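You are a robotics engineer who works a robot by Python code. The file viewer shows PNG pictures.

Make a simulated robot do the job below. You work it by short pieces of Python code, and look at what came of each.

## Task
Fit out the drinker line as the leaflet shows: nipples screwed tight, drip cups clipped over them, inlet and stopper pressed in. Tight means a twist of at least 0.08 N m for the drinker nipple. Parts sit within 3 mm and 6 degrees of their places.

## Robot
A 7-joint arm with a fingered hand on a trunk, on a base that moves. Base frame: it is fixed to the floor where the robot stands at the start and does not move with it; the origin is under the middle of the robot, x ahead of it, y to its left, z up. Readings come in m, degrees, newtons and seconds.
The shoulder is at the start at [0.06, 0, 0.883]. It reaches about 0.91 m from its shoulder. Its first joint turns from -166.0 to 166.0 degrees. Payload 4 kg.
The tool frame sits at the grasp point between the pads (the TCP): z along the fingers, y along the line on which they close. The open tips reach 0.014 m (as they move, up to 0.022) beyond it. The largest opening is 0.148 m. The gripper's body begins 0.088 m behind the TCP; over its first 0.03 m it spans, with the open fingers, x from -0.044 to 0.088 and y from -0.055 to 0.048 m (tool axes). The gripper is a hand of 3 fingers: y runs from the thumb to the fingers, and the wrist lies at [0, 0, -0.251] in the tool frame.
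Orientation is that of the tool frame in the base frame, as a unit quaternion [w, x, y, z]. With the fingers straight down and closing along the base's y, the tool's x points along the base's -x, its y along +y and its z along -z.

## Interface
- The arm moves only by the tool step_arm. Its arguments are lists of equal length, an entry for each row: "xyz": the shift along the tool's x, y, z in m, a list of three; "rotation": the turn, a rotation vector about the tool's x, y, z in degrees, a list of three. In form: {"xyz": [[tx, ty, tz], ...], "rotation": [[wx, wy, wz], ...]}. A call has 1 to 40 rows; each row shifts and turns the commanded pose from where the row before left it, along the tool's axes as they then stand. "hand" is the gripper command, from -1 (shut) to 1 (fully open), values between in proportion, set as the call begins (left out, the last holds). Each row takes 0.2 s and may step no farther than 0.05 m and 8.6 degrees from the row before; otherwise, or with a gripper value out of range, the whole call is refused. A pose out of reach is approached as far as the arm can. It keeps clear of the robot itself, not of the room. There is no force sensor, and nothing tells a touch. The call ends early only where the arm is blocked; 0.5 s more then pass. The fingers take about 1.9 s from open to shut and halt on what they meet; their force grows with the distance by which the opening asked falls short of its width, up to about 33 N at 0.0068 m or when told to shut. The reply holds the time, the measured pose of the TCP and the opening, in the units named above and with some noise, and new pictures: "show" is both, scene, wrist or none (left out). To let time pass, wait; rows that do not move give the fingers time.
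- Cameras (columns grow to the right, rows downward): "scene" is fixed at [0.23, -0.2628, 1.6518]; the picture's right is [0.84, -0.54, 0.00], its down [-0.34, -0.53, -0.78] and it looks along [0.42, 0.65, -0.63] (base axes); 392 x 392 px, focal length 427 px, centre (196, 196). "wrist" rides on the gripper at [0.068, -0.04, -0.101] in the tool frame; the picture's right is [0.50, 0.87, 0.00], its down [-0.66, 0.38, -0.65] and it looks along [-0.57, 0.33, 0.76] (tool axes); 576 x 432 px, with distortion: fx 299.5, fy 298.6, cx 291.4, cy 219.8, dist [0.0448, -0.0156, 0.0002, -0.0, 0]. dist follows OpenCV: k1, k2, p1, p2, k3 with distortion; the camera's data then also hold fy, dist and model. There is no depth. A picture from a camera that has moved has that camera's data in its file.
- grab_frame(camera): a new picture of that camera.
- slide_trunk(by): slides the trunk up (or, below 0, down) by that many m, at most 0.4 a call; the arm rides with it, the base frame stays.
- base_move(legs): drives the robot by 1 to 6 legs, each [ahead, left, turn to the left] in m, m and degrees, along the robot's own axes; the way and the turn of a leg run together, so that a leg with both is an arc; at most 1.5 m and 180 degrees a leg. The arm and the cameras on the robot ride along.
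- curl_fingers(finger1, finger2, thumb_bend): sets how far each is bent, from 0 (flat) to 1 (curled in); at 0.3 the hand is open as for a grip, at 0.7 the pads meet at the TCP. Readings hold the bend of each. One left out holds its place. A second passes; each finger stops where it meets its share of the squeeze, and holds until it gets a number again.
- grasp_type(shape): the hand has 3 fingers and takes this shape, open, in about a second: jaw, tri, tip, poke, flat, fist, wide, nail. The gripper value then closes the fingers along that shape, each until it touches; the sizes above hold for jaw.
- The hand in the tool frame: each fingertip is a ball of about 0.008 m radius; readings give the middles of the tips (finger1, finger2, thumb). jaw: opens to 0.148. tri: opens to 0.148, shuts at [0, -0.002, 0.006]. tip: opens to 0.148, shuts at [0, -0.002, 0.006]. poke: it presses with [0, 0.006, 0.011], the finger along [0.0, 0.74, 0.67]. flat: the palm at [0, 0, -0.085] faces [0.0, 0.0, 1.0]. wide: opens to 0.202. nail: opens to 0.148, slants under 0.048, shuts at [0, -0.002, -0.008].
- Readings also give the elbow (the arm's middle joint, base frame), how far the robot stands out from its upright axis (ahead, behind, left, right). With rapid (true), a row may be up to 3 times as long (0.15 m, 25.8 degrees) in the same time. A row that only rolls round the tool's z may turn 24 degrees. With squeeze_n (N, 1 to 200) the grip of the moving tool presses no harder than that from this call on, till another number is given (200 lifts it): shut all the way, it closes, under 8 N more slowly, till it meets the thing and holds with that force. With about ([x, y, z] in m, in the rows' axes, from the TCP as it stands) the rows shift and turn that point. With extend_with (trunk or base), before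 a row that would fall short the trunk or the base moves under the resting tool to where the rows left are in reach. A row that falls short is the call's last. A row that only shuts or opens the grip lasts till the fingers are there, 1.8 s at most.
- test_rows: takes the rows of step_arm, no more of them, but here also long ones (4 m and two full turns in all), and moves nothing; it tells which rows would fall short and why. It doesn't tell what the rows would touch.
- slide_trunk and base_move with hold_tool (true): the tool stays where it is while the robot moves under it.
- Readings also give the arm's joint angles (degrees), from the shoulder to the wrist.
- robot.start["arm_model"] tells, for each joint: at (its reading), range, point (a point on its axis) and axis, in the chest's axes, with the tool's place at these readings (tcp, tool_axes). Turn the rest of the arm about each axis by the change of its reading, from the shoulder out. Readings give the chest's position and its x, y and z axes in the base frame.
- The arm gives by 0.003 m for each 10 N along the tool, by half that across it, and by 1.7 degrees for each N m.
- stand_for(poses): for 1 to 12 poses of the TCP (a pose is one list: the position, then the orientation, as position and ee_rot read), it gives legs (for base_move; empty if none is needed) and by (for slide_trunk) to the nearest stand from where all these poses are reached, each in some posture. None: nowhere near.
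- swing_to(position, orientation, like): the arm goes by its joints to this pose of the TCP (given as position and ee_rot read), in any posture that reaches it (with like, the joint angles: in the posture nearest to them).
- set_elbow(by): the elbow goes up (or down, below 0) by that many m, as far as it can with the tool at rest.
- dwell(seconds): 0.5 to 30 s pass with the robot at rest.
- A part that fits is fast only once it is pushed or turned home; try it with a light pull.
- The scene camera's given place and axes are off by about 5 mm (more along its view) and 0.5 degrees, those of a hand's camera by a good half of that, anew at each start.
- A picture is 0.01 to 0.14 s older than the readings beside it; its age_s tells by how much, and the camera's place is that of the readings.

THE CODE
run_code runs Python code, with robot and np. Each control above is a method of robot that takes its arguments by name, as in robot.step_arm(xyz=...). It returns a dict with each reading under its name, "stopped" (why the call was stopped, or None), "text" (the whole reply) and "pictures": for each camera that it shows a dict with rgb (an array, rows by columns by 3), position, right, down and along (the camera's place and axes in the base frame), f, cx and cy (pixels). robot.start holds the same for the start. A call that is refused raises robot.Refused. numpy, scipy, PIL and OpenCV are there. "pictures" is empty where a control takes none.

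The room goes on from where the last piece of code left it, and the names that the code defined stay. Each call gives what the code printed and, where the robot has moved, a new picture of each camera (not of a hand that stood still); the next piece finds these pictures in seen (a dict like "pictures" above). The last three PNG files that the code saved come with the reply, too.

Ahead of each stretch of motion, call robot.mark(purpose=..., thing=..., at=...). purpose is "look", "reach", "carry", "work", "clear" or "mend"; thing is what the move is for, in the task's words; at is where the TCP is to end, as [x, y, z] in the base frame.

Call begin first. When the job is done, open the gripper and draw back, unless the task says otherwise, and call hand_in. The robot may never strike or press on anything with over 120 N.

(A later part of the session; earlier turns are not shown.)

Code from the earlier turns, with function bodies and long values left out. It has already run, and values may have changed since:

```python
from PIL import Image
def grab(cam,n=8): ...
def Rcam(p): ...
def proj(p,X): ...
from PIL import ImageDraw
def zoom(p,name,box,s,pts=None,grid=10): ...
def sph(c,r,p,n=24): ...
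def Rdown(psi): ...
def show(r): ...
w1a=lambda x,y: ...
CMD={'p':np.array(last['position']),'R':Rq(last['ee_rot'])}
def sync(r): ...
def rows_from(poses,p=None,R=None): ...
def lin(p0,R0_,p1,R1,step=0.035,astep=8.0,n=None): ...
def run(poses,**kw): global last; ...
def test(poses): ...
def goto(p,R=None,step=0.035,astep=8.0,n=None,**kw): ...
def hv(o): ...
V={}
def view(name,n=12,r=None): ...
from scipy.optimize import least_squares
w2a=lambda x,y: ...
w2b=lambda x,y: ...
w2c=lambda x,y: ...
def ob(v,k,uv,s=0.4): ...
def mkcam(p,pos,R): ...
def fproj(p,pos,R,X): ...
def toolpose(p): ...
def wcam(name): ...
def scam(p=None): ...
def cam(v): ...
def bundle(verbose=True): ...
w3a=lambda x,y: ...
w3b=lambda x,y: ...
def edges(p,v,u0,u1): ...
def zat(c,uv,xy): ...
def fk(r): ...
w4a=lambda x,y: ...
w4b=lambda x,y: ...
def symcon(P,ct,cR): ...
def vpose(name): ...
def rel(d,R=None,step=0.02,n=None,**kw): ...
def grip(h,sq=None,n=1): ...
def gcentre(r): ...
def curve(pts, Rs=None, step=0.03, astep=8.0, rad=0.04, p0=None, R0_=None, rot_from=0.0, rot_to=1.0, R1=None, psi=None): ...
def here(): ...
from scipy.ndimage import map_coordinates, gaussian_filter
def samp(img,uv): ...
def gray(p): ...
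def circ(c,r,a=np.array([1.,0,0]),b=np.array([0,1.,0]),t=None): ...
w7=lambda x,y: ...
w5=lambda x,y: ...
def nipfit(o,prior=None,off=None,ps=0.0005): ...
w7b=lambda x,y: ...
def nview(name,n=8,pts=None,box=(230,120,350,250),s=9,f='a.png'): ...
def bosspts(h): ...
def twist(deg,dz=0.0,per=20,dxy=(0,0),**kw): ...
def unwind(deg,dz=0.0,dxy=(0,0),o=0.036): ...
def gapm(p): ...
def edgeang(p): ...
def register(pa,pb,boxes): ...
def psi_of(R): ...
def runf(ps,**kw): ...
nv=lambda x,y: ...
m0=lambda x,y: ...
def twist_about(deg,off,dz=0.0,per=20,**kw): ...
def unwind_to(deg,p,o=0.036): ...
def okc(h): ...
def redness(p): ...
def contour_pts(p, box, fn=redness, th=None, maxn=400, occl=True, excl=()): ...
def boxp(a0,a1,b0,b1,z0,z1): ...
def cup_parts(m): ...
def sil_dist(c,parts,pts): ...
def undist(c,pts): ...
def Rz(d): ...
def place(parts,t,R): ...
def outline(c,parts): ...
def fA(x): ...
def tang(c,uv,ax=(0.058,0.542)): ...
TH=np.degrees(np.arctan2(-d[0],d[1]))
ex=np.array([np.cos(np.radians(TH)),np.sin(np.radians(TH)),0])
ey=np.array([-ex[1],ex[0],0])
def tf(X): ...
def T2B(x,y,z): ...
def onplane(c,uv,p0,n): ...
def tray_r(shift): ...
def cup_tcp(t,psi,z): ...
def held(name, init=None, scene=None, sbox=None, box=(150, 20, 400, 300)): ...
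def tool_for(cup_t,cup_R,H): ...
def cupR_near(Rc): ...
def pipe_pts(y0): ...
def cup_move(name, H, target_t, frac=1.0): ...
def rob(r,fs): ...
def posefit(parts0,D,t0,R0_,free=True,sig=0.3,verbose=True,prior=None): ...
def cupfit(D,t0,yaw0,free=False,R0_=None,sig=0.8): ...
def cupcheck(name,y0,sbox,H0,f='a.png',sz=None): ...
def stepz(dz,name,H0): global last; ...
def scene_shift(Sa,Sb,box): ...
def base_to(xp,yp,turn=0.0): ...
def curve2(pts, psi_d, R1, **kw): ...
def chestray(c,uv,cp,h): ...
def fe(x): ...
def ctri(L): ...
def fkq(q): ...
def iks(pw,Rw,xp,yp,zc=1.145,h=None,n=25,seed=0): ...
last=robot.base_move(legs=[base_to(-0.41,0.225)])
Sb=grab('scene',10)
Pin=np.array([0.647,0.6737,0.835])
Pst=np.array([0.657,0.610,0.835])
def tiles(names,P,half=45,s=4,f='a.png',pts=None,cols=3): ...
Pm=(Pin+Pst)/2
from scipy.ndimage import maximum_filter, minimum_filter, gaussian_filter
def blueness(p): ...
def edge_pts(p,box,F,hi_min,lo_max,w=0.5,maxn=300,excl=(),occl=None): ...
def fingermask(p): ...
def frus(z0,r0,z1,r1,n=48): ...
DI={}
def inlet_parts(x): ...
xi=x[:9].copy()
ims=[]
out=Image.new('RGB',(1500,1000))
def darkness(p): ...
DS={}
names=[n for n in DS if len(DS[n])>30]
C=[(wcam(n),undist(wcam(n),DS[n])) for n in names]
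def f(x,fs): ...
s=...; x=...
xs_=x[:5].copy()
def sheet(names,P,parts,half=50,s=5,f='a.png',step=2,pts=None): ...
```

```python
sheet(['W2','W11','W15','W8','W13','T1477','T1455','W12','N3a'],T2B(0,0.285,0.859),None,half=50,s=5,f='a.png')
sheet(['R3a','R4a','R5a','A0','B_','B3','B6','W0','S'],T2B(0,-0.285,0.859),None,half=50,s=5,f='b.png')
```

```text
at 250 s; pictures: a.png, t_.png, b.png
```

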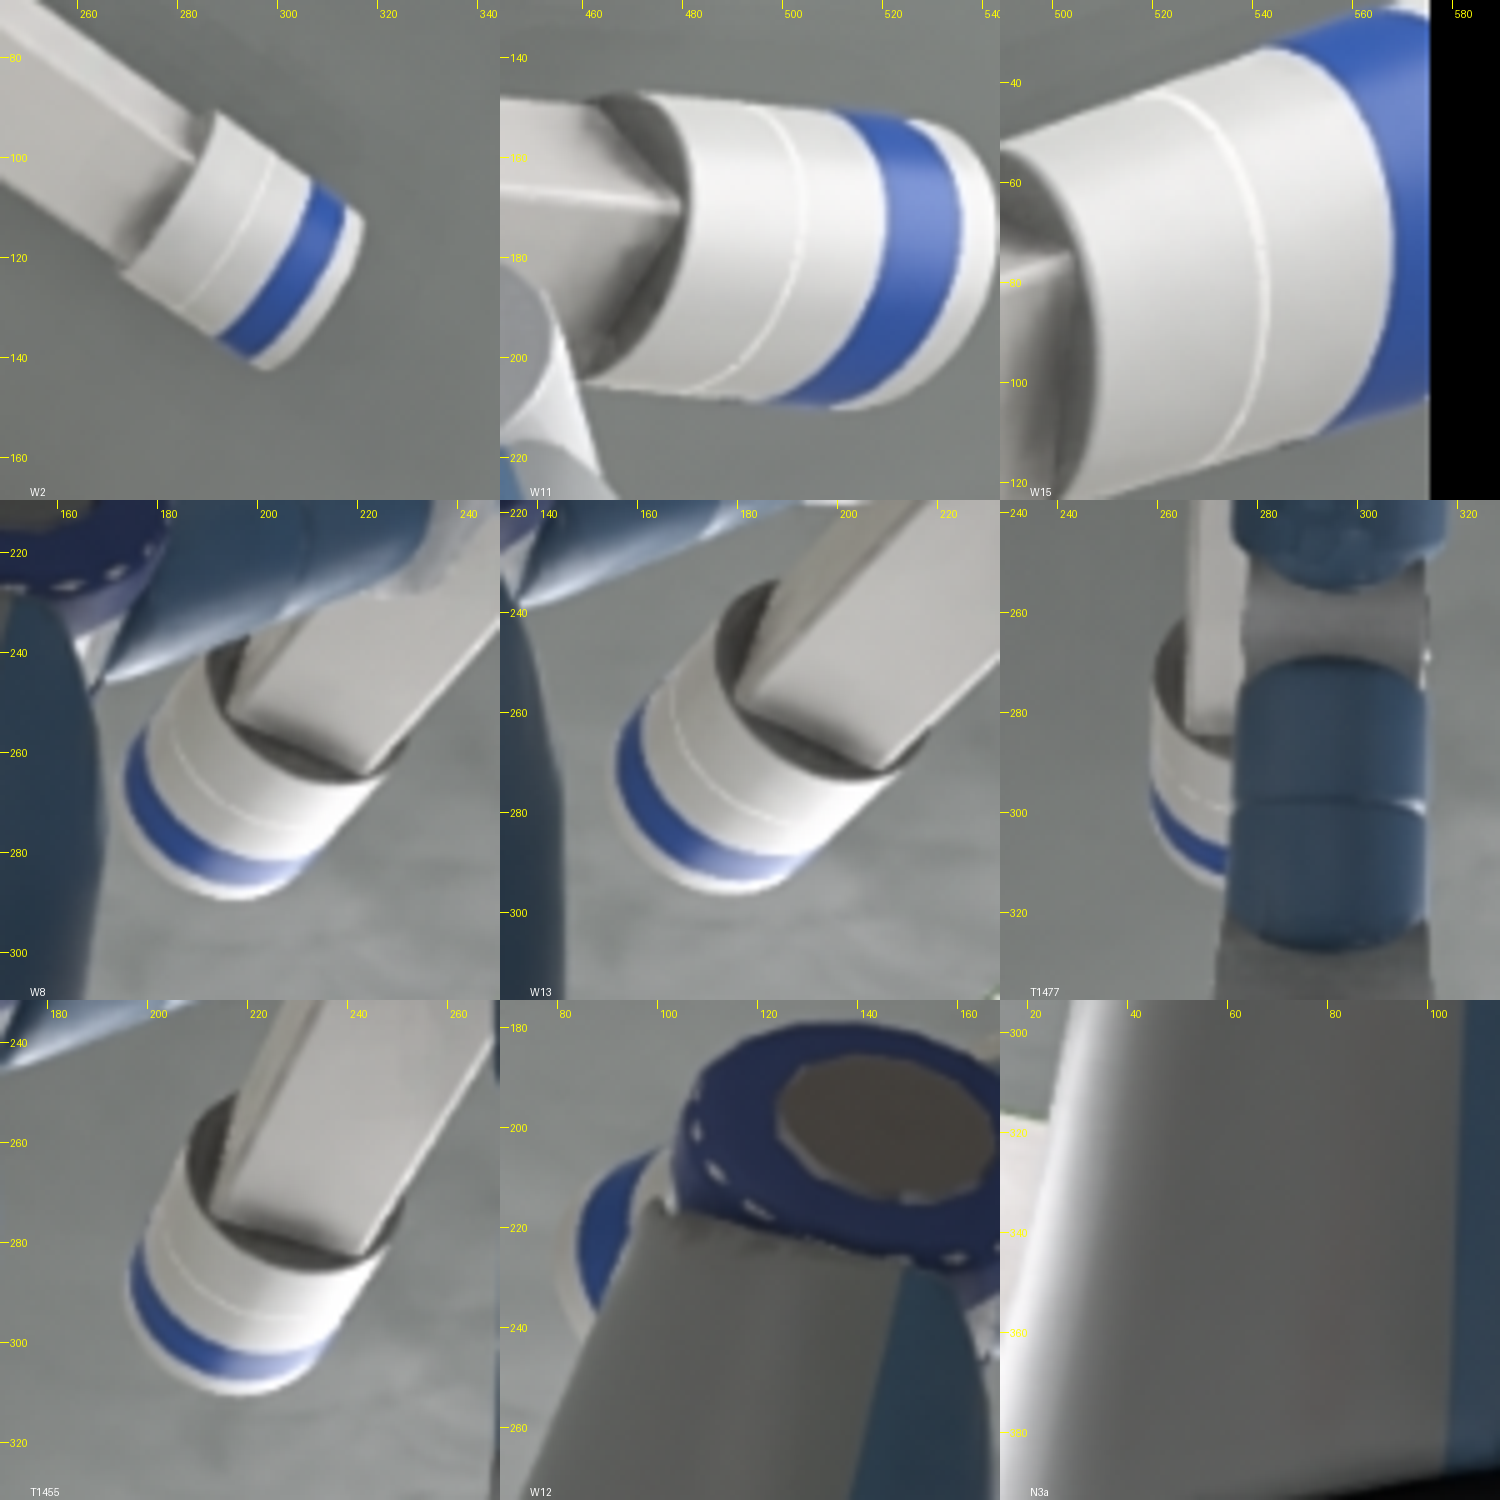

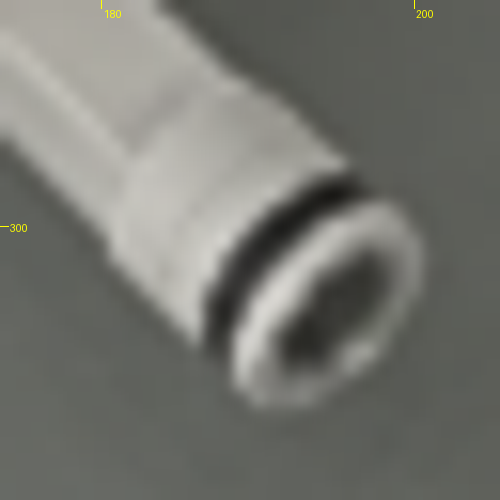

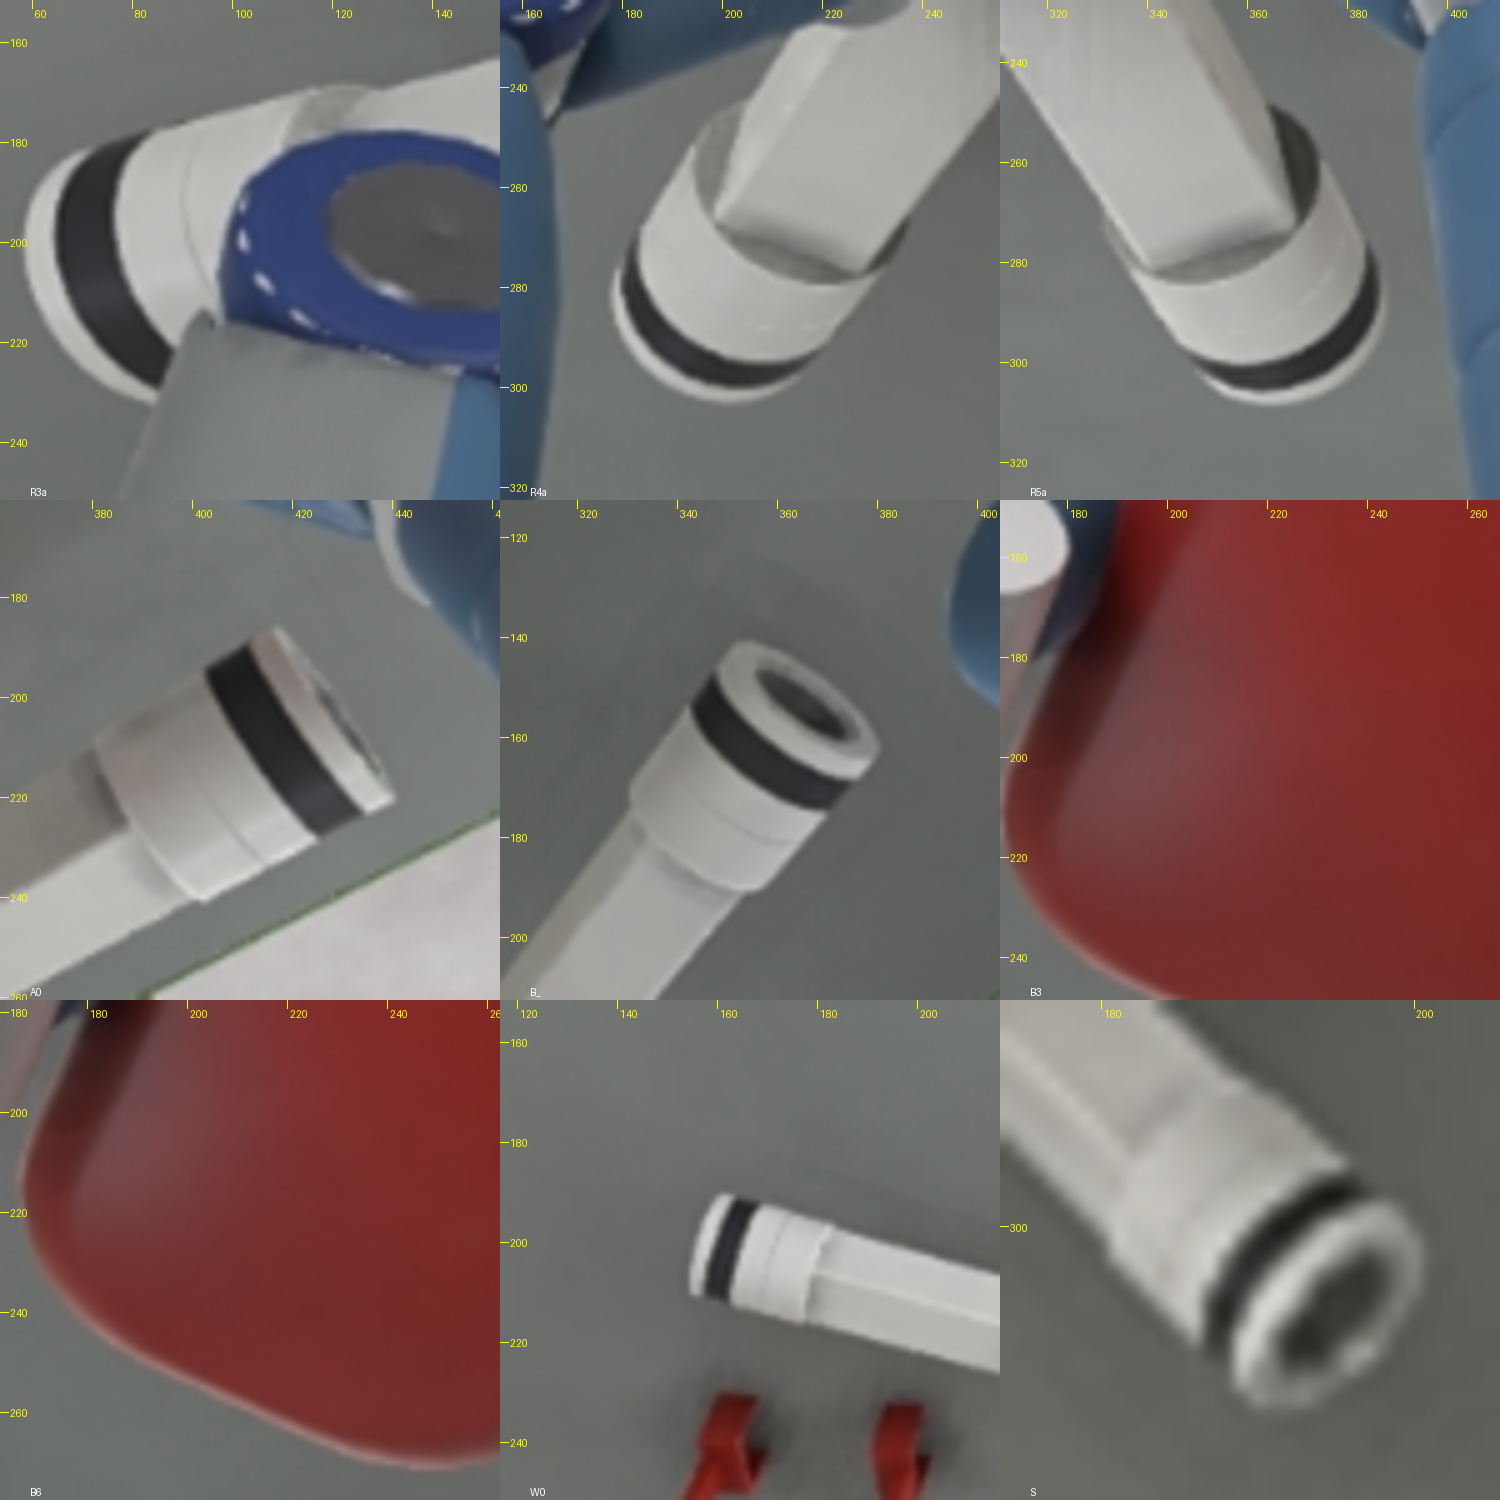

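```python
ez=np.array([0,0,1.])
def snap(p,uv,nrm,rng=3.0,minG=6):
    im=p.setdefault('_g',gaussian_filter(p['rgb'].astype(float),(0.5,0.5,0))); s=np.arange(-rng-1,rng+1.01,0.25)
    P=uv[:,None,:]+s[None,:,None]*nrm[:,None,:]
    I=np.stack([map_coordinates(im[...,k],[P[...,1],P[...,0]],order=3,mode='nearest') for k in range(3)],-1)
    G=np.linalg.norm(I[:,4:]-I[:,:-4],axis=-1)/np.sqrt(3); ss=s[2:-2]; G2=G*np.exp(-(ss/(1.5*rng))**2)
    k=G2.argmax(1); ok=(k>0)&(k<len(ss)-1)&(G[np.arange(len(k)),k]>minG)&(uv[:,0]>3)&(uv[:,0]<im.shape[1]-4)&(uv[:,1]>3)&(uv[:,1]<im.shape[0]-4)
    k=np.clip(k,1,len(ss)-2); i=np.arange(len(k)); a,b,c_=G[i,k-1],G[i,k],G[i,k+1]; d=np.clip(0.5*(a-c_)/np.minimum(a-2*b+c_,-1e-6),-1,1)
    return ss[k]+0.25*d,ok
def sock_samples(c,x,sg):
    # x: X', z, radius, y ring start, y ring end, y mouth; returns sample params (y index, angle, kind)
    cc=np.array(c['position']); A=T2B(x[0],sg*x[5],x[1]); v=cc-A; a0=np.arctan2(v@ez,v@ex); D=np.hypot(v@ez,v@ex); half=np.arccos(min(0.99,x[2]/D)); out=[]
    for j in (3,4,5):
        for t in np.linspace(-half*0.9,half*0.9,25):
            if j==5 and (v@ey)*sg>0: out.append((j,a0+np.pi+t*0.98,0,0))
            else: out.append((j,a0+t,0,0))
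    for sd in(-1,1):
        for dy in np.linspace(0.002,0.018,14): out.append((3,a0+sd*half,-dy,1))
    return np.array(out)
def sock_pts(S,x,sg):
    y=x[S[:,0].astype(int)]+S[:,2]; P=T2B(x[0],0,x[1])+sg*y[:,None]*ey+x[2]*(np.cos(S[:,1])[:,None]*ex+np.sin(S[:,1])[:,None]*ez)
    T=np.where(S[:,3:4]>0,ey,-np.sin(S[:,1])[:,None]*ex+np.cos(S[:,1])[:,None]*ez); return P,T
def sockfit(cams,x0,sg,sig=0.5,fixshape=False,masks=None):
    x=np.r_[x0,np.zeros(2*len(cams))]
    for it,rng in enumerate((4,3,2,1.5)):
        D=[]
        for i,(c,p) in enumerate(cams):
            S=sock_samples(c,x,sg); P,T=sock_pts(S,x,sg); o=x[6+2*i:8+2*i]*600; uv=proj(c,P)+o; t=proj(c,P+T*1e-4)+o-uv; t/=np.linalg.norm(t,axis=1)[:,None]; n=np.c_[-t[:,1],t[:,0]]
            d,ok=snap(p,uv,n,rng)
            if masks is not None and masks[i] is not None: ok&=~masks[i][np.clip(uv[:,1].astype(int),0,masks[i].shape[0]-1),np.clip(uv[:,0].astype(int),0,masks[i].shape[1]-1)]
            D.append((c,S[ok],(uv+n*d[:,None])[ok],n[ok]))
        def f(x):
            r=[rob(((proj(c,sock_pts(S,x,sg)[0])+x[6+2*i:8+2*i]*600-q)*n).sum(1),0.6) for i,(c,S,q,n) in enumerate(D)]
            return np.concatenate(r+[x[6:]*600/sig*2,(x[2:6]-x0[2:6])/0.00002 if fixshape else []])
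        s=least_squares(f,x,x_scale=1e-3); x=s.x
    print('X z r yring0 yring1 ymouth',np.round(x[:6],4),'med',round(float(np.median(np.abs(s.fun))),2),np.round(x[6:].reshape(-1,2)*600,1).tolist()); return x[:6]
def sock_all(x,sg): return np.vstack([circ(T2B(x[0],sg*y,x[1]),x[2],ex,ez) for y in x[3:6]])
x0=np.array([0,0.859,0.016,0.289,0.297,0.301])
nL=['W2','W11','W15','W8','W13','T1455','W17','W1']; nR=['R4a','R5a','A0','B_','W0','R3a']
xL=sockfit([(wcam(n),V[n]) for n in nL],x0,1); xR=sockfit([(wcam(n),V[n]) for n in nR],x0,-1)
sheet(['W2','W11','W15','W13','T1455','S'],T2B(0,0.285,0.859),None,pts=sock_all(xL,1),f='a.png')
sheet(['R4a','R5a','A0','B_','W0','S'],T2B(0,-0.285,0.859),None,pts=sock_all(xR,-1),f='b.png')
```

```text
X z r yring0 yring1 ymouth [0.     0.8592 0.016  0.2856 0.2974 0.2974] med 0.19 [[0.0, 0.3], [0.2, -0.2], [-0.1, 0.3], [0.1, 0.8], [0.2, -0.6], [-0.0, -0.1], [0.0, 0.0], [0.3, -0.0]]
X z r yring0 yring1 ymouth [-0.0006  0.8596  0.016   0.2866  0.2941  0.2982] med 0.12 [[0.1, 0.0], [-0.1, 0.2], [-0.5, -0.1], [0.3, -0.1], [-0.1, -0.1], [-0.1, -0.0]]
at 250 s; pictures: a.png, t_.png, b.png
```

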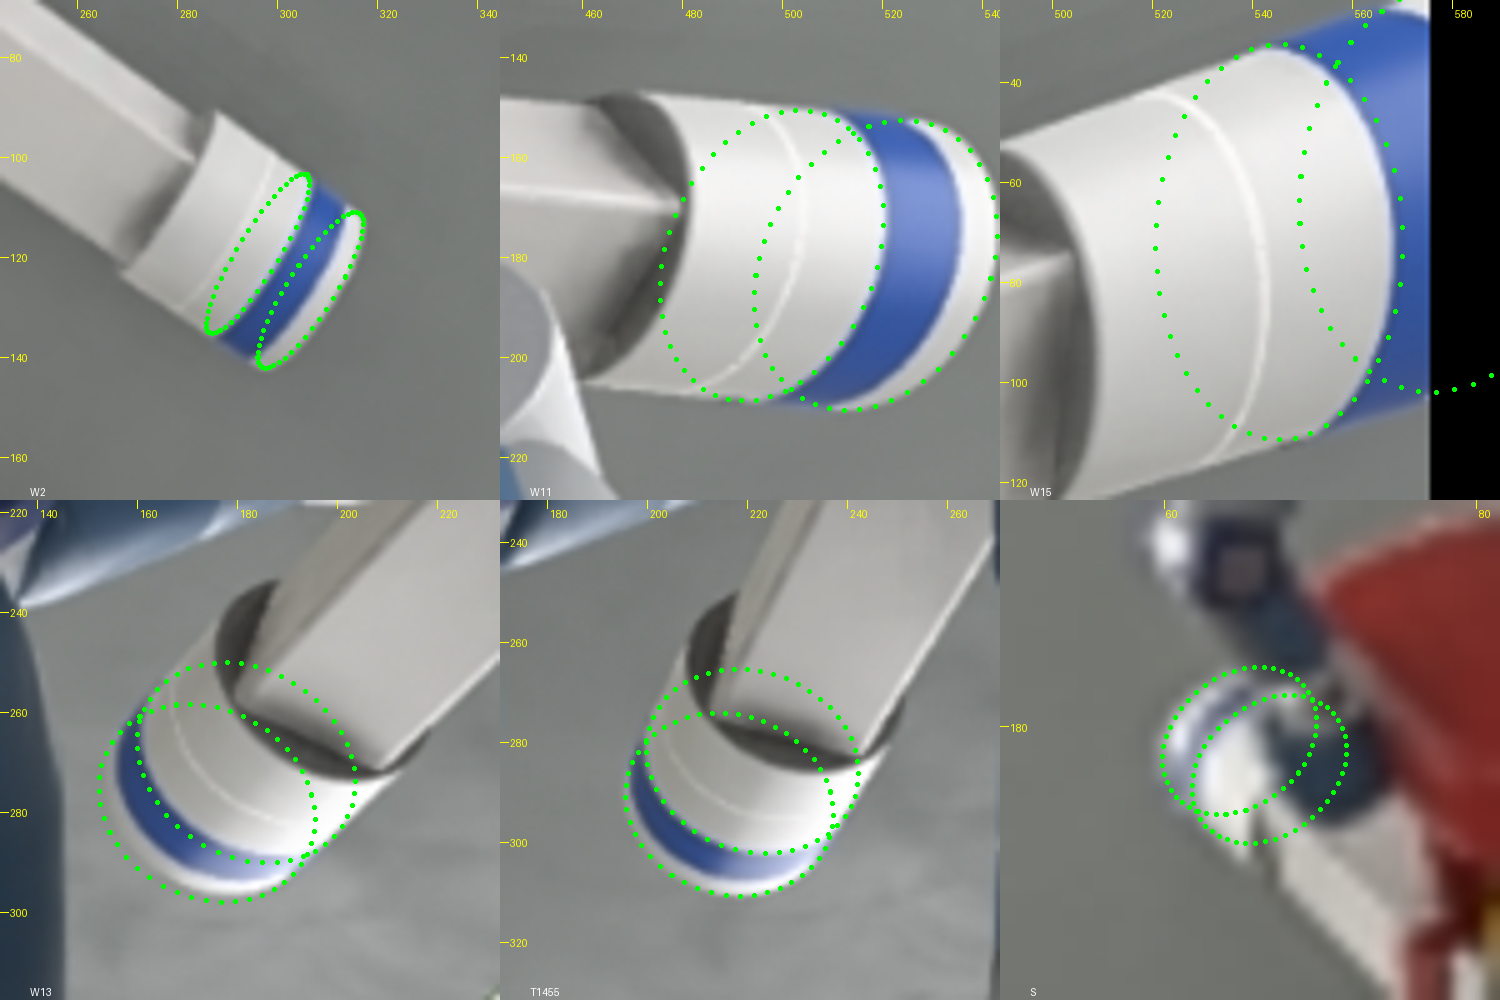

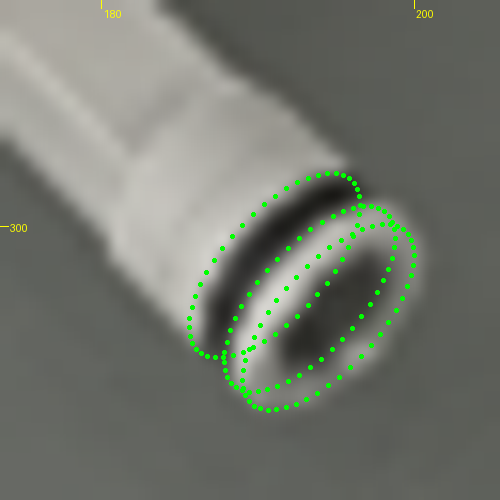

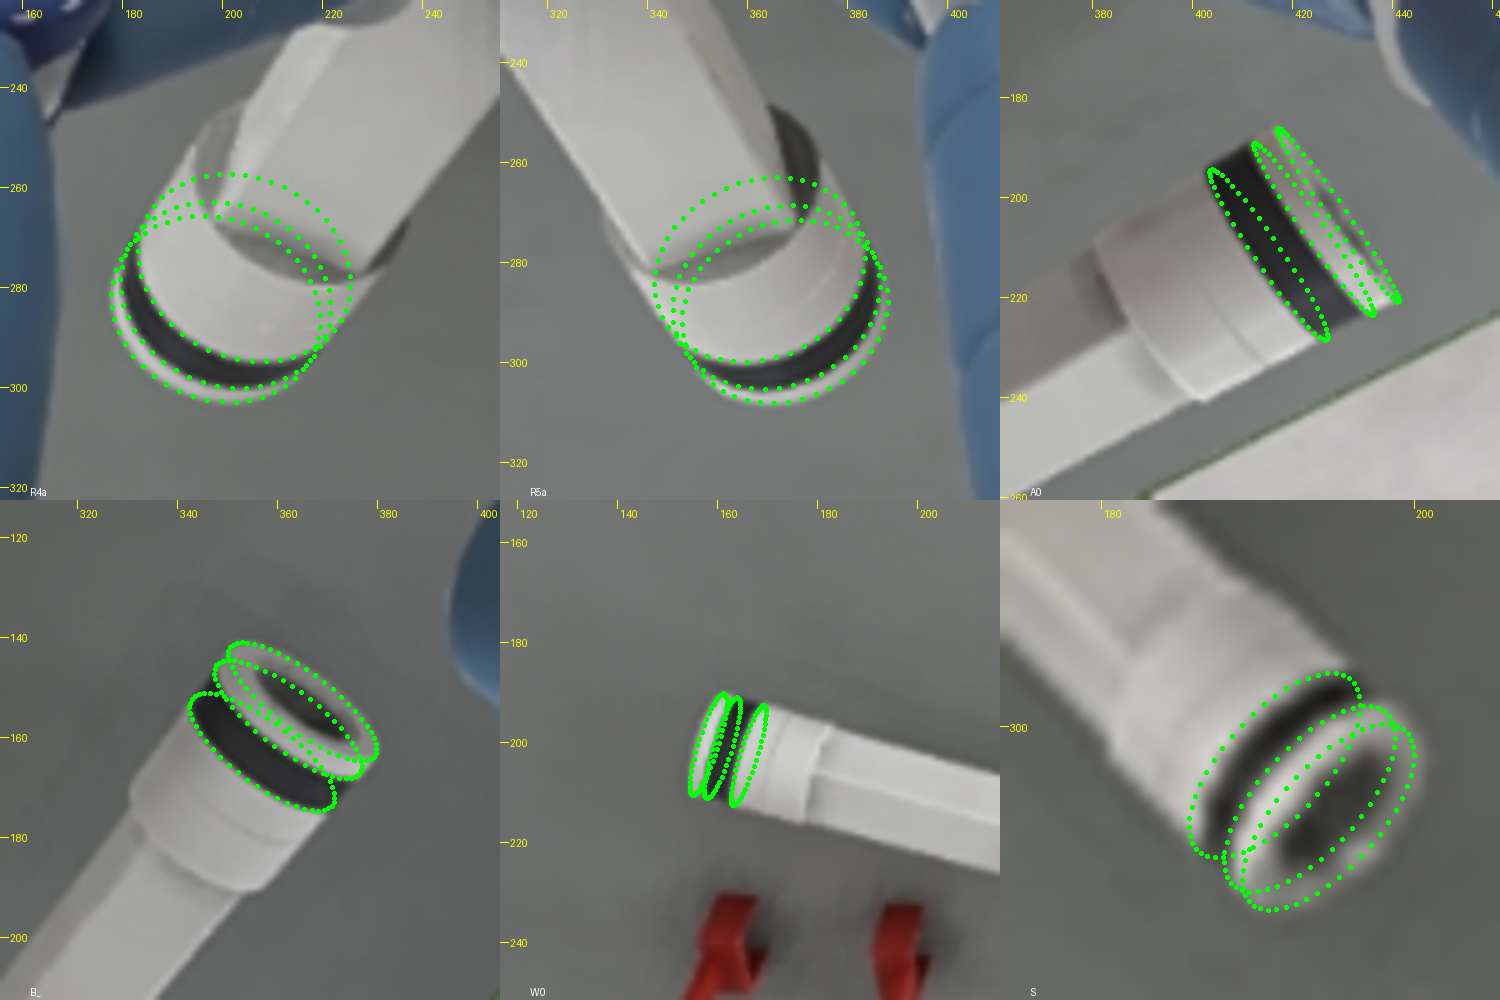

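```python
xL=sockfit([(wcam(n),V[n]) for n in nL],np.array([0,0.8592,0.016,0.2858,0.2933,0.2975]),1)
p0=CMD['p'].copy()
robot.mark(purpose='clear',thing='drip cup',at=[float(p0[0]),float(p0[1]),0.985])
pN=np.array([p0[0],p0[1],0.9455])
run([(pN,CMD['R'])]*3,hand=-1,squeeze_n=3)
grip(hv(0.098))
goto([p0[0],p0[1],0.985],n=3)
Sc=grab('scene',10); print(scene_shift(Sb,Sc,(76,188,100,216)))
view('C10'); zoom(Sc,'b.png',(47,130,115,225),10)
```

```text
X z r yring0 yring1 ymouth [-0.      0.8592  0.016   0.2855  0.2934  0.2973] med 0.21 [[0.0, 0.3], [0.3, -0.2], [-0.2, 0.3], [0.0, 0.8], [0.3, -0.6], [-0.1, -0.1], [0.0, 0.0], [0.2, -0.1]]
t 251.1 pos [0.4909, 0.6804, 0.9464] err mm [-1.5 -1.7  0.9] rot err [-0.12  0.23 -0.03] open 0.0601 bend [0.64, 0.61, 0.49] q [3.6, 23.8, -2.6, 120.9, 0.4, 40.0, -10.1] chest [0.0664, 0.6681, 1.1456]
t 252.7 pos [0.4934, 0.6793, 0.9454] err mm [ 1.  -2.8 -0.1] rot err [-0.05 -0.24  0.38] open 0.098 bend [0.44, 0.44, 0.43] q [3.7, 23.9, -2.6, 121.0, 0.4, 39.4, -10.3] chest [0.0671, 0.6682, 1.1455]
[[0.0491, 0.0284, 0.0056], [-0.0487, 0.0277, 0.0066], [-0.0001, -0.0586, 0.0063]]
t 253.8 pos [0.4912, 0.6794, 0.9854] err mm [-1.2 -2.7  0.4] rot err [-0.05 -0.24  0.38] open 0.0979 bend [0.44, 0.44, 0.43] q [3.6, 18.7, -2.7, 119.8, 0.1, 45.9, -10.2] chest [0.0672, 0.6682, 1.1455]
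[ 0.0069 -0.0014]
at 254 s; pictures: scene, wrist, b.png
```

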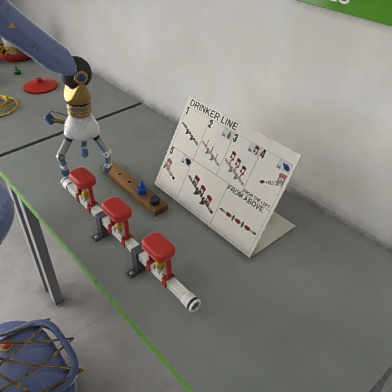

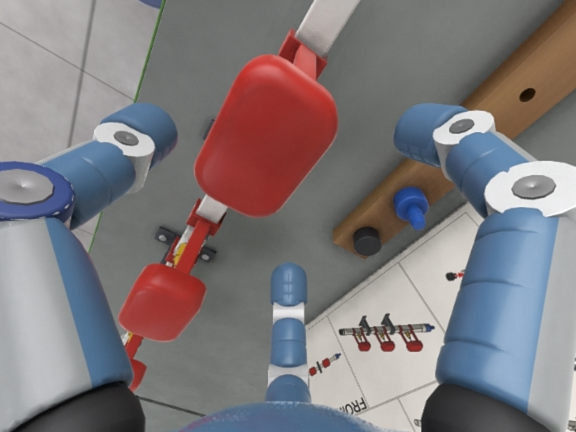

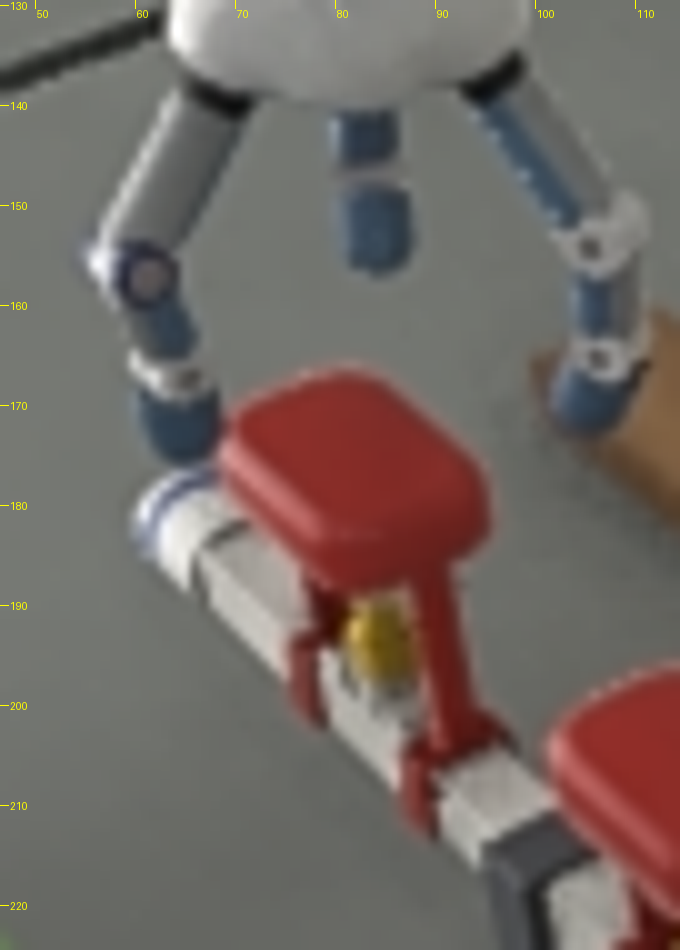

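```python
PI=xi[:3].copy(); PS=xs_[:3].copy()
print(psi_of(CMD['R']),TH)
hov=np.array([PI[0],PI[1],0.872])
ps=curve2([np.array([PI[0]-0.03,PI[1],0.985]),hov+[0,0,0.03],hov],TH-psi_of(CMD['R']),Rdown(TH),rad=0.05,rot_to=0.85)
print(len(ps)); test(ps)
RinL=np.c_[-ex,-ez,-ey]; RinR=np.c_[ex,-ez,ey]
for Y in (0.35,0.3137):
    for o in iks(T2B(0,Y,0.8592),RinL,-0.403,0.223): print(Y,round(o[0],1),np.round(o[1]),o[2])
print(last['elbow'] if 'elbow' in last else last.keys())
```

```text
-79.00810276825716 8.46198803085235
13
every row is in reach
fingertips at the last pose, as now bent (base frame): [[0.594, 0.694, 0.865], [0.691, 0.708, 0.865], [0.655, 0.616, 0.865]]
0.35 19.7 [-74.  96. -44.  69.  -8.  95. -44.] [-0.2265  0.5347  1.0835]
0.35 13.2 [-58.  87. -16.  69. -32. 102. -26.] [-0.1558  0.5045  1.1283]
0.35 3.5 [ -85.  113.  -71.   69. -161.  -97.  115.] [-0.281   0.5247  1.0049]
0.3137 21.9 [-62.  87. -25.  77. -27.  93. -29.] [-0.171   0.5142  1.1316]
0.3137 19.4 [-78.  99. -50.  77.  -2.  88. -49.] [-0.2453  0.5386  1.0716]
0.3137 7.2 [-65.  88. -28.  77. 157. -92. 148.] [-0.1823  0.5202  1.1252]
0.3137 3.5 [ -86.  113.  -69.   77. -161.  -91.  114.] [-0.2891  0.5257  1.0037]
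[0.2715, 0.6809, 1.4541]
at 254 s; pictures: scene, wrist
```

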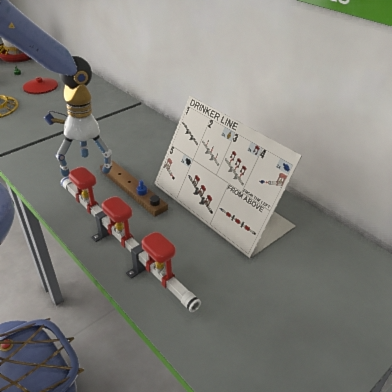

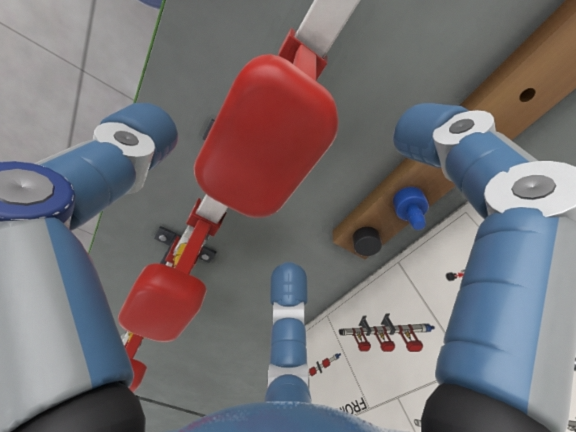

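```python
robot.mark(purpose='reach',thing='inlet',at=[float(PI[0]),float(PI[1]),0.837])
run(ps,hand=hv(0.044),squeeze_n=30); print(last['fingertips'])
IP=inlet_parts(xi[3:])
def inlet_pts(name,t,R,parts):
    c=wcam(name); uv=proj(c,np.vstack(place(parts,t,R))); box=(*(uv.min(0)-10),*(uv.max(0)+10))
    return edge_pts(V[name],box,blueness(V[name]),0.42,0.15,occl=fingermask(V[name]),maxn=400)
view('I0'); q=inlet_pts('I0',PI,np.eye(3),IP); c=wcam('I0')
t,R=posefit(IP,[(c,q)],PI,np.eye(3),free=False)
tp,tR=vpose('I0'); print('inlet - tcp',np.round((t-tp)*1e3,1),gcentre(last))
zoom(V['I0'],'a.png',(200,100,400,300),5,np.vstack([outline(c,place(IP,t,R))[::2]]),grid=20)
```

```text
t 256.7 pos [0.6499, 0.6738, 0.8717] err mm [ 3.1 -1.2 -0.3] rot err [-0.02  0.23  0.48] open 0.0444 bend [0.58, 0.58, 0.58] q [17.3, 50.3, 14.6, 88.7, -16.5, 43.4, -87.2] chest [0.0672, 0.6681, 1.1456]
[[0.0265, 0.0147, 0.0058], [-0.0258, 0.0158, 0.0063], [0.0, -0.0301, 0.0064]]
fit [0.6482 0.6761 0.8211] yaw -1.4 up [ 0. -0.  1.] med res 0.28 [-0. -0.]
inlet - tcp [ -1.2   1.9 -51.1] [0.     0.0001 0.0302]
at 257 s; pictures: scene, wrist, a.png
```

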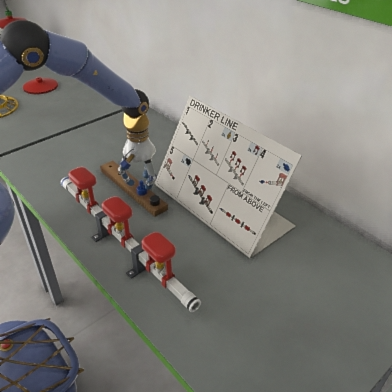

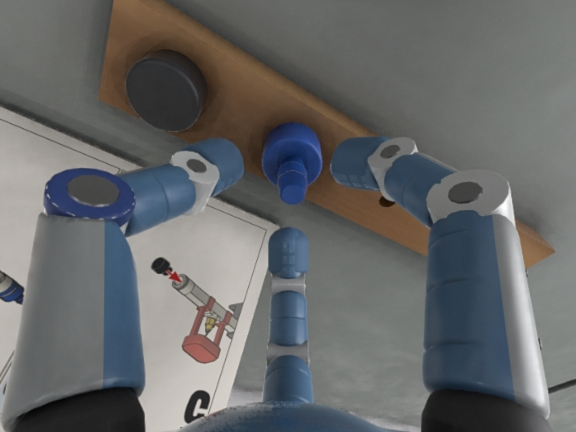

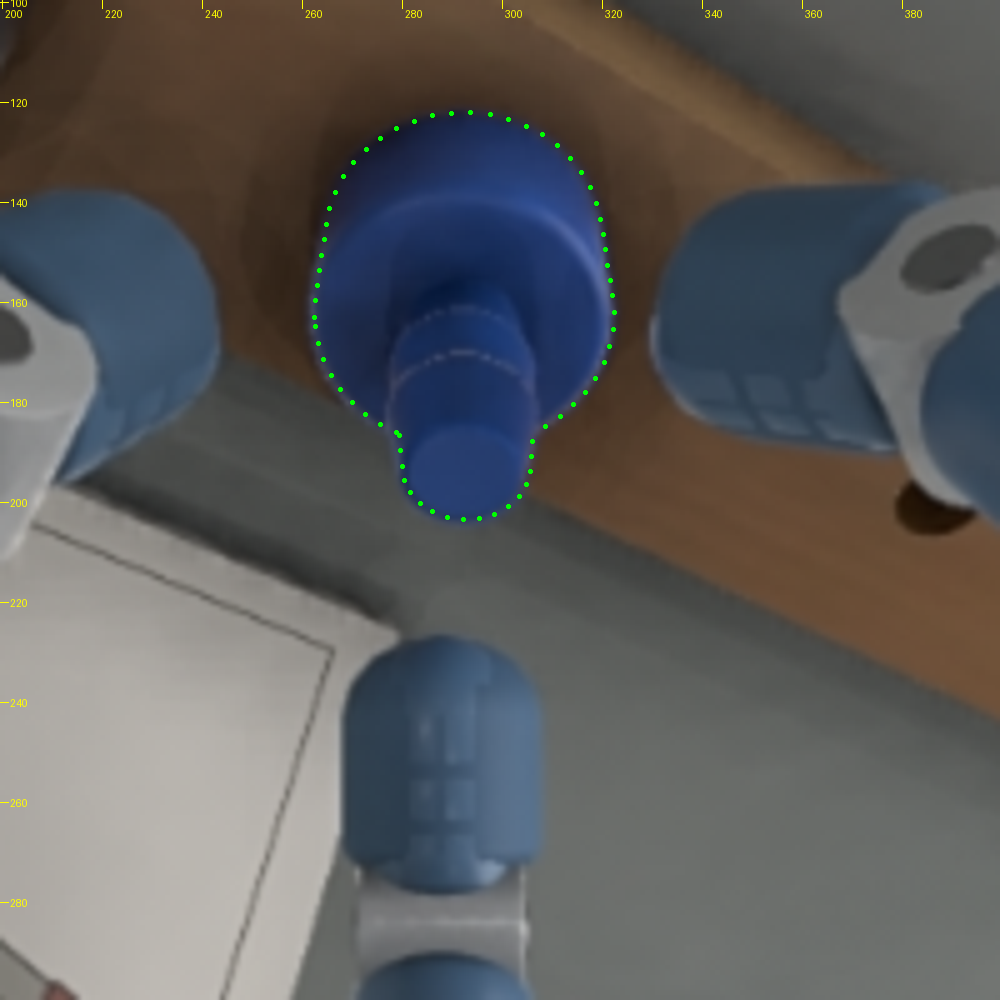

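```python
PIm=t.copy()
tg=CMD['p']+np.array([-0.0006,0.0014,0]); tg[2]=0.8375
goto(tg,n=4)
view('I1'); q=inlet_pts('I1',PIm,np.eye(3),IP); c=wcam('I1')
t,R=posefit(IP,[(c,q)],PIm,np.eye(3),free=False)
tp,tR=vpose('I1'); print('inlet - tcp',np.round((t-tp)*1e3,1),gcentre(last))
zoom(V['I1'],'a.png',(200,120,400,320),5,np.vstack([outline(c,place(IP,t,R))[::2]]),grid=20)
```

```text
t 258.0 pos [0.6468, 0.6745, 0.8372] err mm [ 0.6 -1.9 -0.3] rot err [-0.12  0.11  0.37] open 0.0444 bend [0.58, 0.58, 0.58] q [16.6, 53.8, 13.6, 88.6, -17.5, 39.8, -86.3] chest [0.067, 0.6681, 1.1455]
fit [0.6467 0.675  0.8211] yaw 0.6 up [-0.  0.  1.] med res 0.21 [0. 0.]
inlet - tcp [  0.1   0.1 -16.4] [0.     0.0001 0.0302]
at 258 s; pictures: scene, wrist, a.png
```

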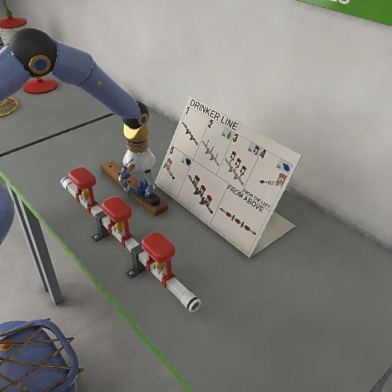

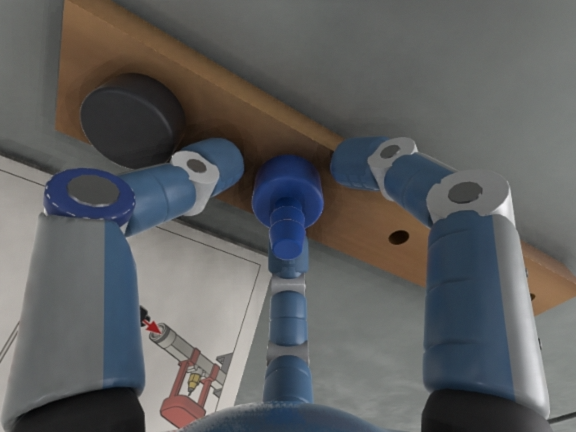

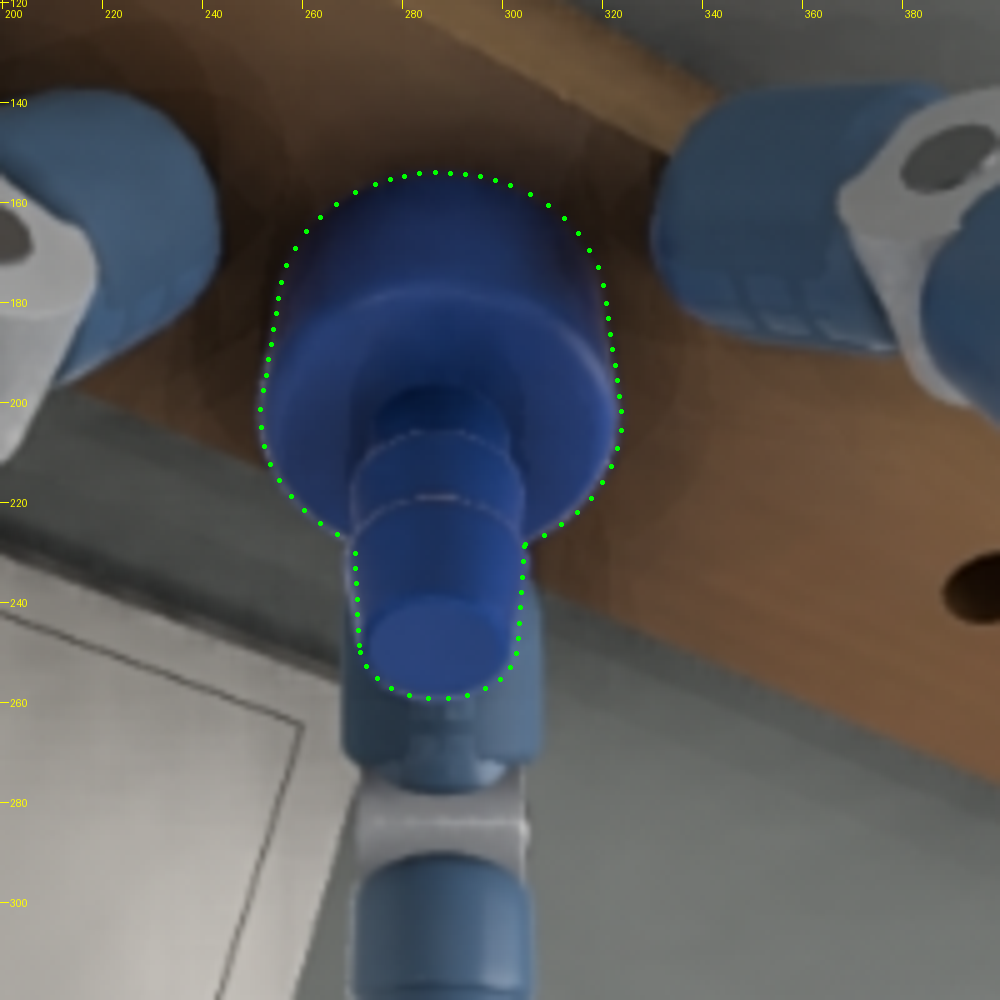

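```python
grip(-1,30)
def inhand(name,parts,H0,ptsfn=inlet_pts,extra=None):
    c=wcam(name); tp,tR=vpose(name); t0,R0_=tp+tR@H0[0],tR@H0[1]
    D=[(c,ptsfn(name,t0,R0_,parts))]+(extra or [])
    t,R=posefit(parts,D,t0,R0_,prior=lambda t,R:[(R[:,0]@R0_[:,1])*100],verbose=False)
    Hn=(tR.T@(t-tp),tR.T@R); print('in tool mm',np.round(Hn[0]*1e3,1),'axis',np.round(np.degrees(-Hn[1][:2,2]),1)); return Hn,(t,R)
view('I2'); HI,Wp=inhand('I2',IP,(np.array([0,0,0.0164]),np.diag([1.,-1,-1]))); print(Wp[0],gcentre(last))
c=wcam('I2'); zoom(V['I2'],'a.png',(200,120,400,320),5,np.vstack([outline(c,place(IP,*Wp))[::2]]),grid=20)
```

```text
t 259.3 pos [0.647, 0.6746, 0.8367] err mm [ 0.8 -1.8 -0.8] rot err [-0.12  0.11  0.37] open 0.028 bend [0.64, 0.64, 0.62] q [16.6, 53.9, 13.6, 88.6, -17.5, 39.7, -86.3] chest [0.0671, 0.6681, 1.1455]
[[0.0171, 0.0087, 0.0043], [-0.0174, 0.0101, 0.0046], [0.0006, -0.0198, 0.0052]]
in tool mm [ 0.2 -0.3 15.3] axis [ 0.5 -0.5]
[0.6466 0.6747 0.8218] [-0.0006 -0.0001  0.0197]
at 259 s; pictures: scene, wrist, a.png
```

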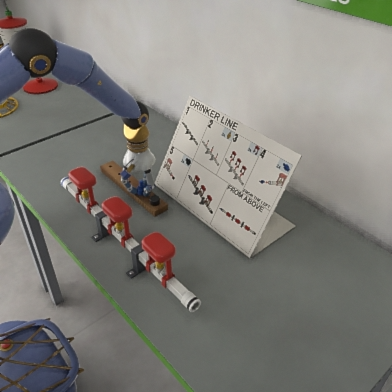

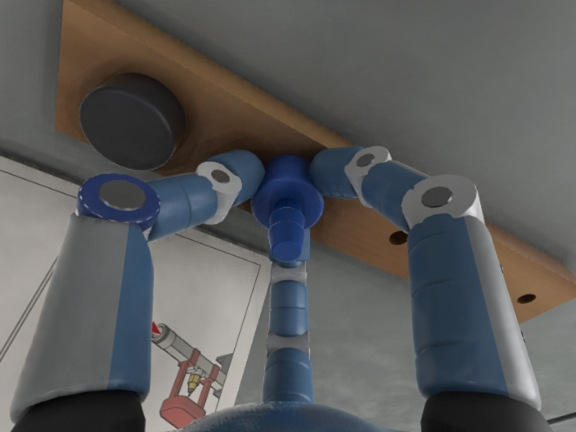

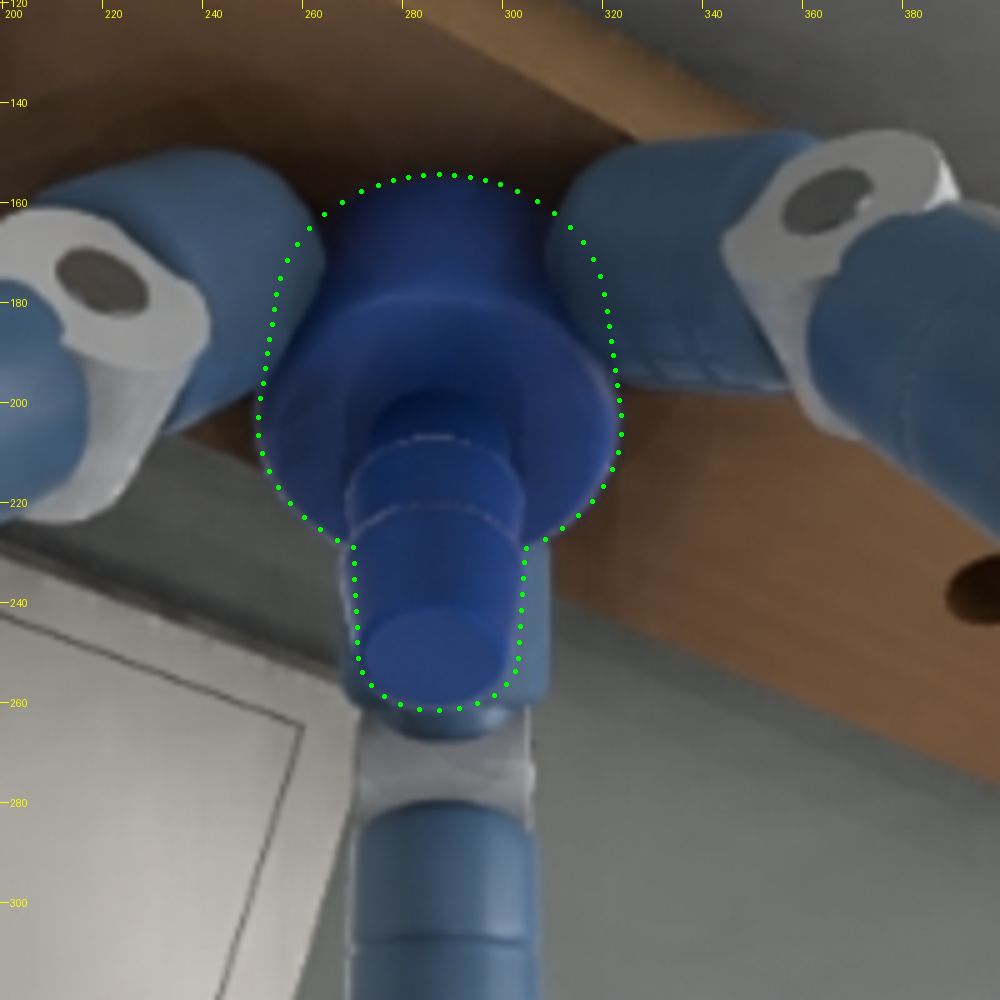

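```python
p0=CMD['p'].copy()
lift=[(p0+[0,0,z],CMD['R']) for z in(0.004,0.012,0.022,0.034)]
pre=T2B(0,0.352,0.8615)
ps=curve([p0+[0,0,0.085],T2B(0.10,0.33,0.93),T2B(0.0,0.375,0.89),pre],p0=lift[-1][0],R1=RinL,rad=[0.04,0.08,0.03],rot_from=0.06,rot_to=0.8,step=0.03,astep=7)
test(lift+ps); print(len(ps))
for p,R in ps: print(tf(p),'wrist',tf(p-0.251*R[:,2]),'plug',tf(p+0.04*R[:,2]))
```

```text
every row is in reach
fingertips at the last pose, as now bent (base frame): [[0.432, 0.846, 0.851], [0.466, 0.851, 0.851], [0.449, 0.849, 0.881]]
18
[0.169  0.1454 0.8853] wrist [0.169  0.1454 1.1363] plug [0.169  0.1454 0.8453]
[0.1684 0.1468 0.9058] wrist [0.1684 0.1641 1.1562] plug [0.1684 0.1441 0.8659]
[0.1633 0.1605 0.9197] wrist [0.1633 0.2071 1.1663] plug [0.1633 0.1531 0.8804]
[0.1562 0.1795 0.9238] wrist [0.1562 0.2548 1.1632] plug [0.1562 0.1675 0.8857]
[0.149  0.1989 0.9247] wrist [0.149  0.3019 1.1536] plug [0.149  0.1825 0.8882]
[0.1417 0.2184 0.9255] wrist [0.1417 0.3476 1.1406] plug [0.1417 0.1978 0.8912]
[0.1345 0.2378 0.9263] wrist [0.1345 0.3915 1.1247] plug [0.1345 0.2133 0.8946]
[0.1272 0.2572 0.927 ] wrist [0.1272 0.4332 1.106 ] plug [0.1272 0.2292 0.8985]
[0.1191 0.2764 0.9273] wrist [0.1191 0.4722 1.0844] plug [0.1191 0.2451 0.9023]
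[0.1095 0.2948 0.9267] wrist [0.1095 0.5077 1.0596] plug [0.1095 0.2608 0.9056]
[0.0982 0.3121 0.925 ] wrist [0.0982 0.5392 1.0319] plug [0.0982 0.2759 0.908 ]
[0.0849 0.3277 0.9219] wrist [0.0849 0.5658 1.0013] plug [0.0849 0.2897 0.9092]
[0.0697 0.341  0.9173] wrist [0.0697 0.5868 0.9681] plug [0.0697 0.3018 0.9092]
[0.0527 0.3512 0.9111] wrist [0.0527 0.6013 0.9326] plug [0.0527 0.3113 0.9076]
[0.033  0.3601 0.9032] wrist [0.033  0.6111 0.9032] plug [0.033  0.3201 0.9032]
[0.0086 0.3691 0.8909] wrist [0.0086 0.6201 0.8909] plug [0.0086 0.3291 0.8909]
[0.     0.3606 0.8721] wrist [0.     0.6116 0.8721] plug [0.     0.3206 0.8721]
[-0.      0.352   0.8615] wrist [-0.      0.603   0.8615] plug [-0.      0.312   0.8615]
at 259 s; pictures: scene, wrist
```

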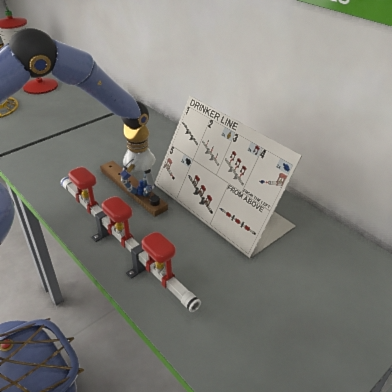

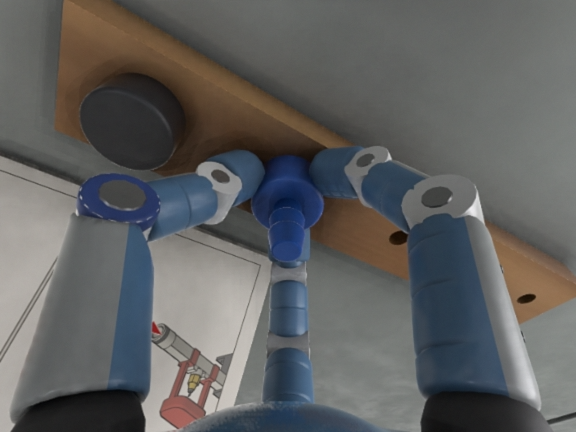

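```python
pre=T2B(0,0.352,0.864)
ps=curve([p0+[0,0,0.085],T2B(0.10,0.33,0.93),T2B(0.0,0.372,0.89),pre],p0=lift[-1][0],R1=RinL,rad=[0.04,0.08,0.03],rot_from=0.06,rot_to=0.8,step=0.03,astep=7)
robot.mark(purpose='carry',thing='inlet',at=[float(v) for v in pre])
run(lift+ps); print(last['fingertips'],tf(np.array(last['elbow'])))
view('I3'); S=grab('scene',8)
zoom(V['I3'],'a.png',(190,60,390,300),4.5,grid=20); zoom(S,'b.png',(0,100,110,210),9,grid=20)
```

```text
t 264.1 pos [0.4483, 0.8545, 0.8633] err mm [-0.4 -1.4 -0.7] rot err [-0.32 -0.1   0.22] open 0.0286 bend [0.65, 0.64, 0.62] q [-54.4, 85.7, -8.4, 68.9, -38.8, 105.4, -22.4] chest [0.067, 0.6683, 1.1455]
[[0.0176, 0.0099, 0.005], [-0.0178, 0.0105, 0.0048], [0.0, -0.0185, 0.0038]] [-0.1374  0.487   1.1359]
at 264 s; pictures: scene, wrist, a.png, b.png
```

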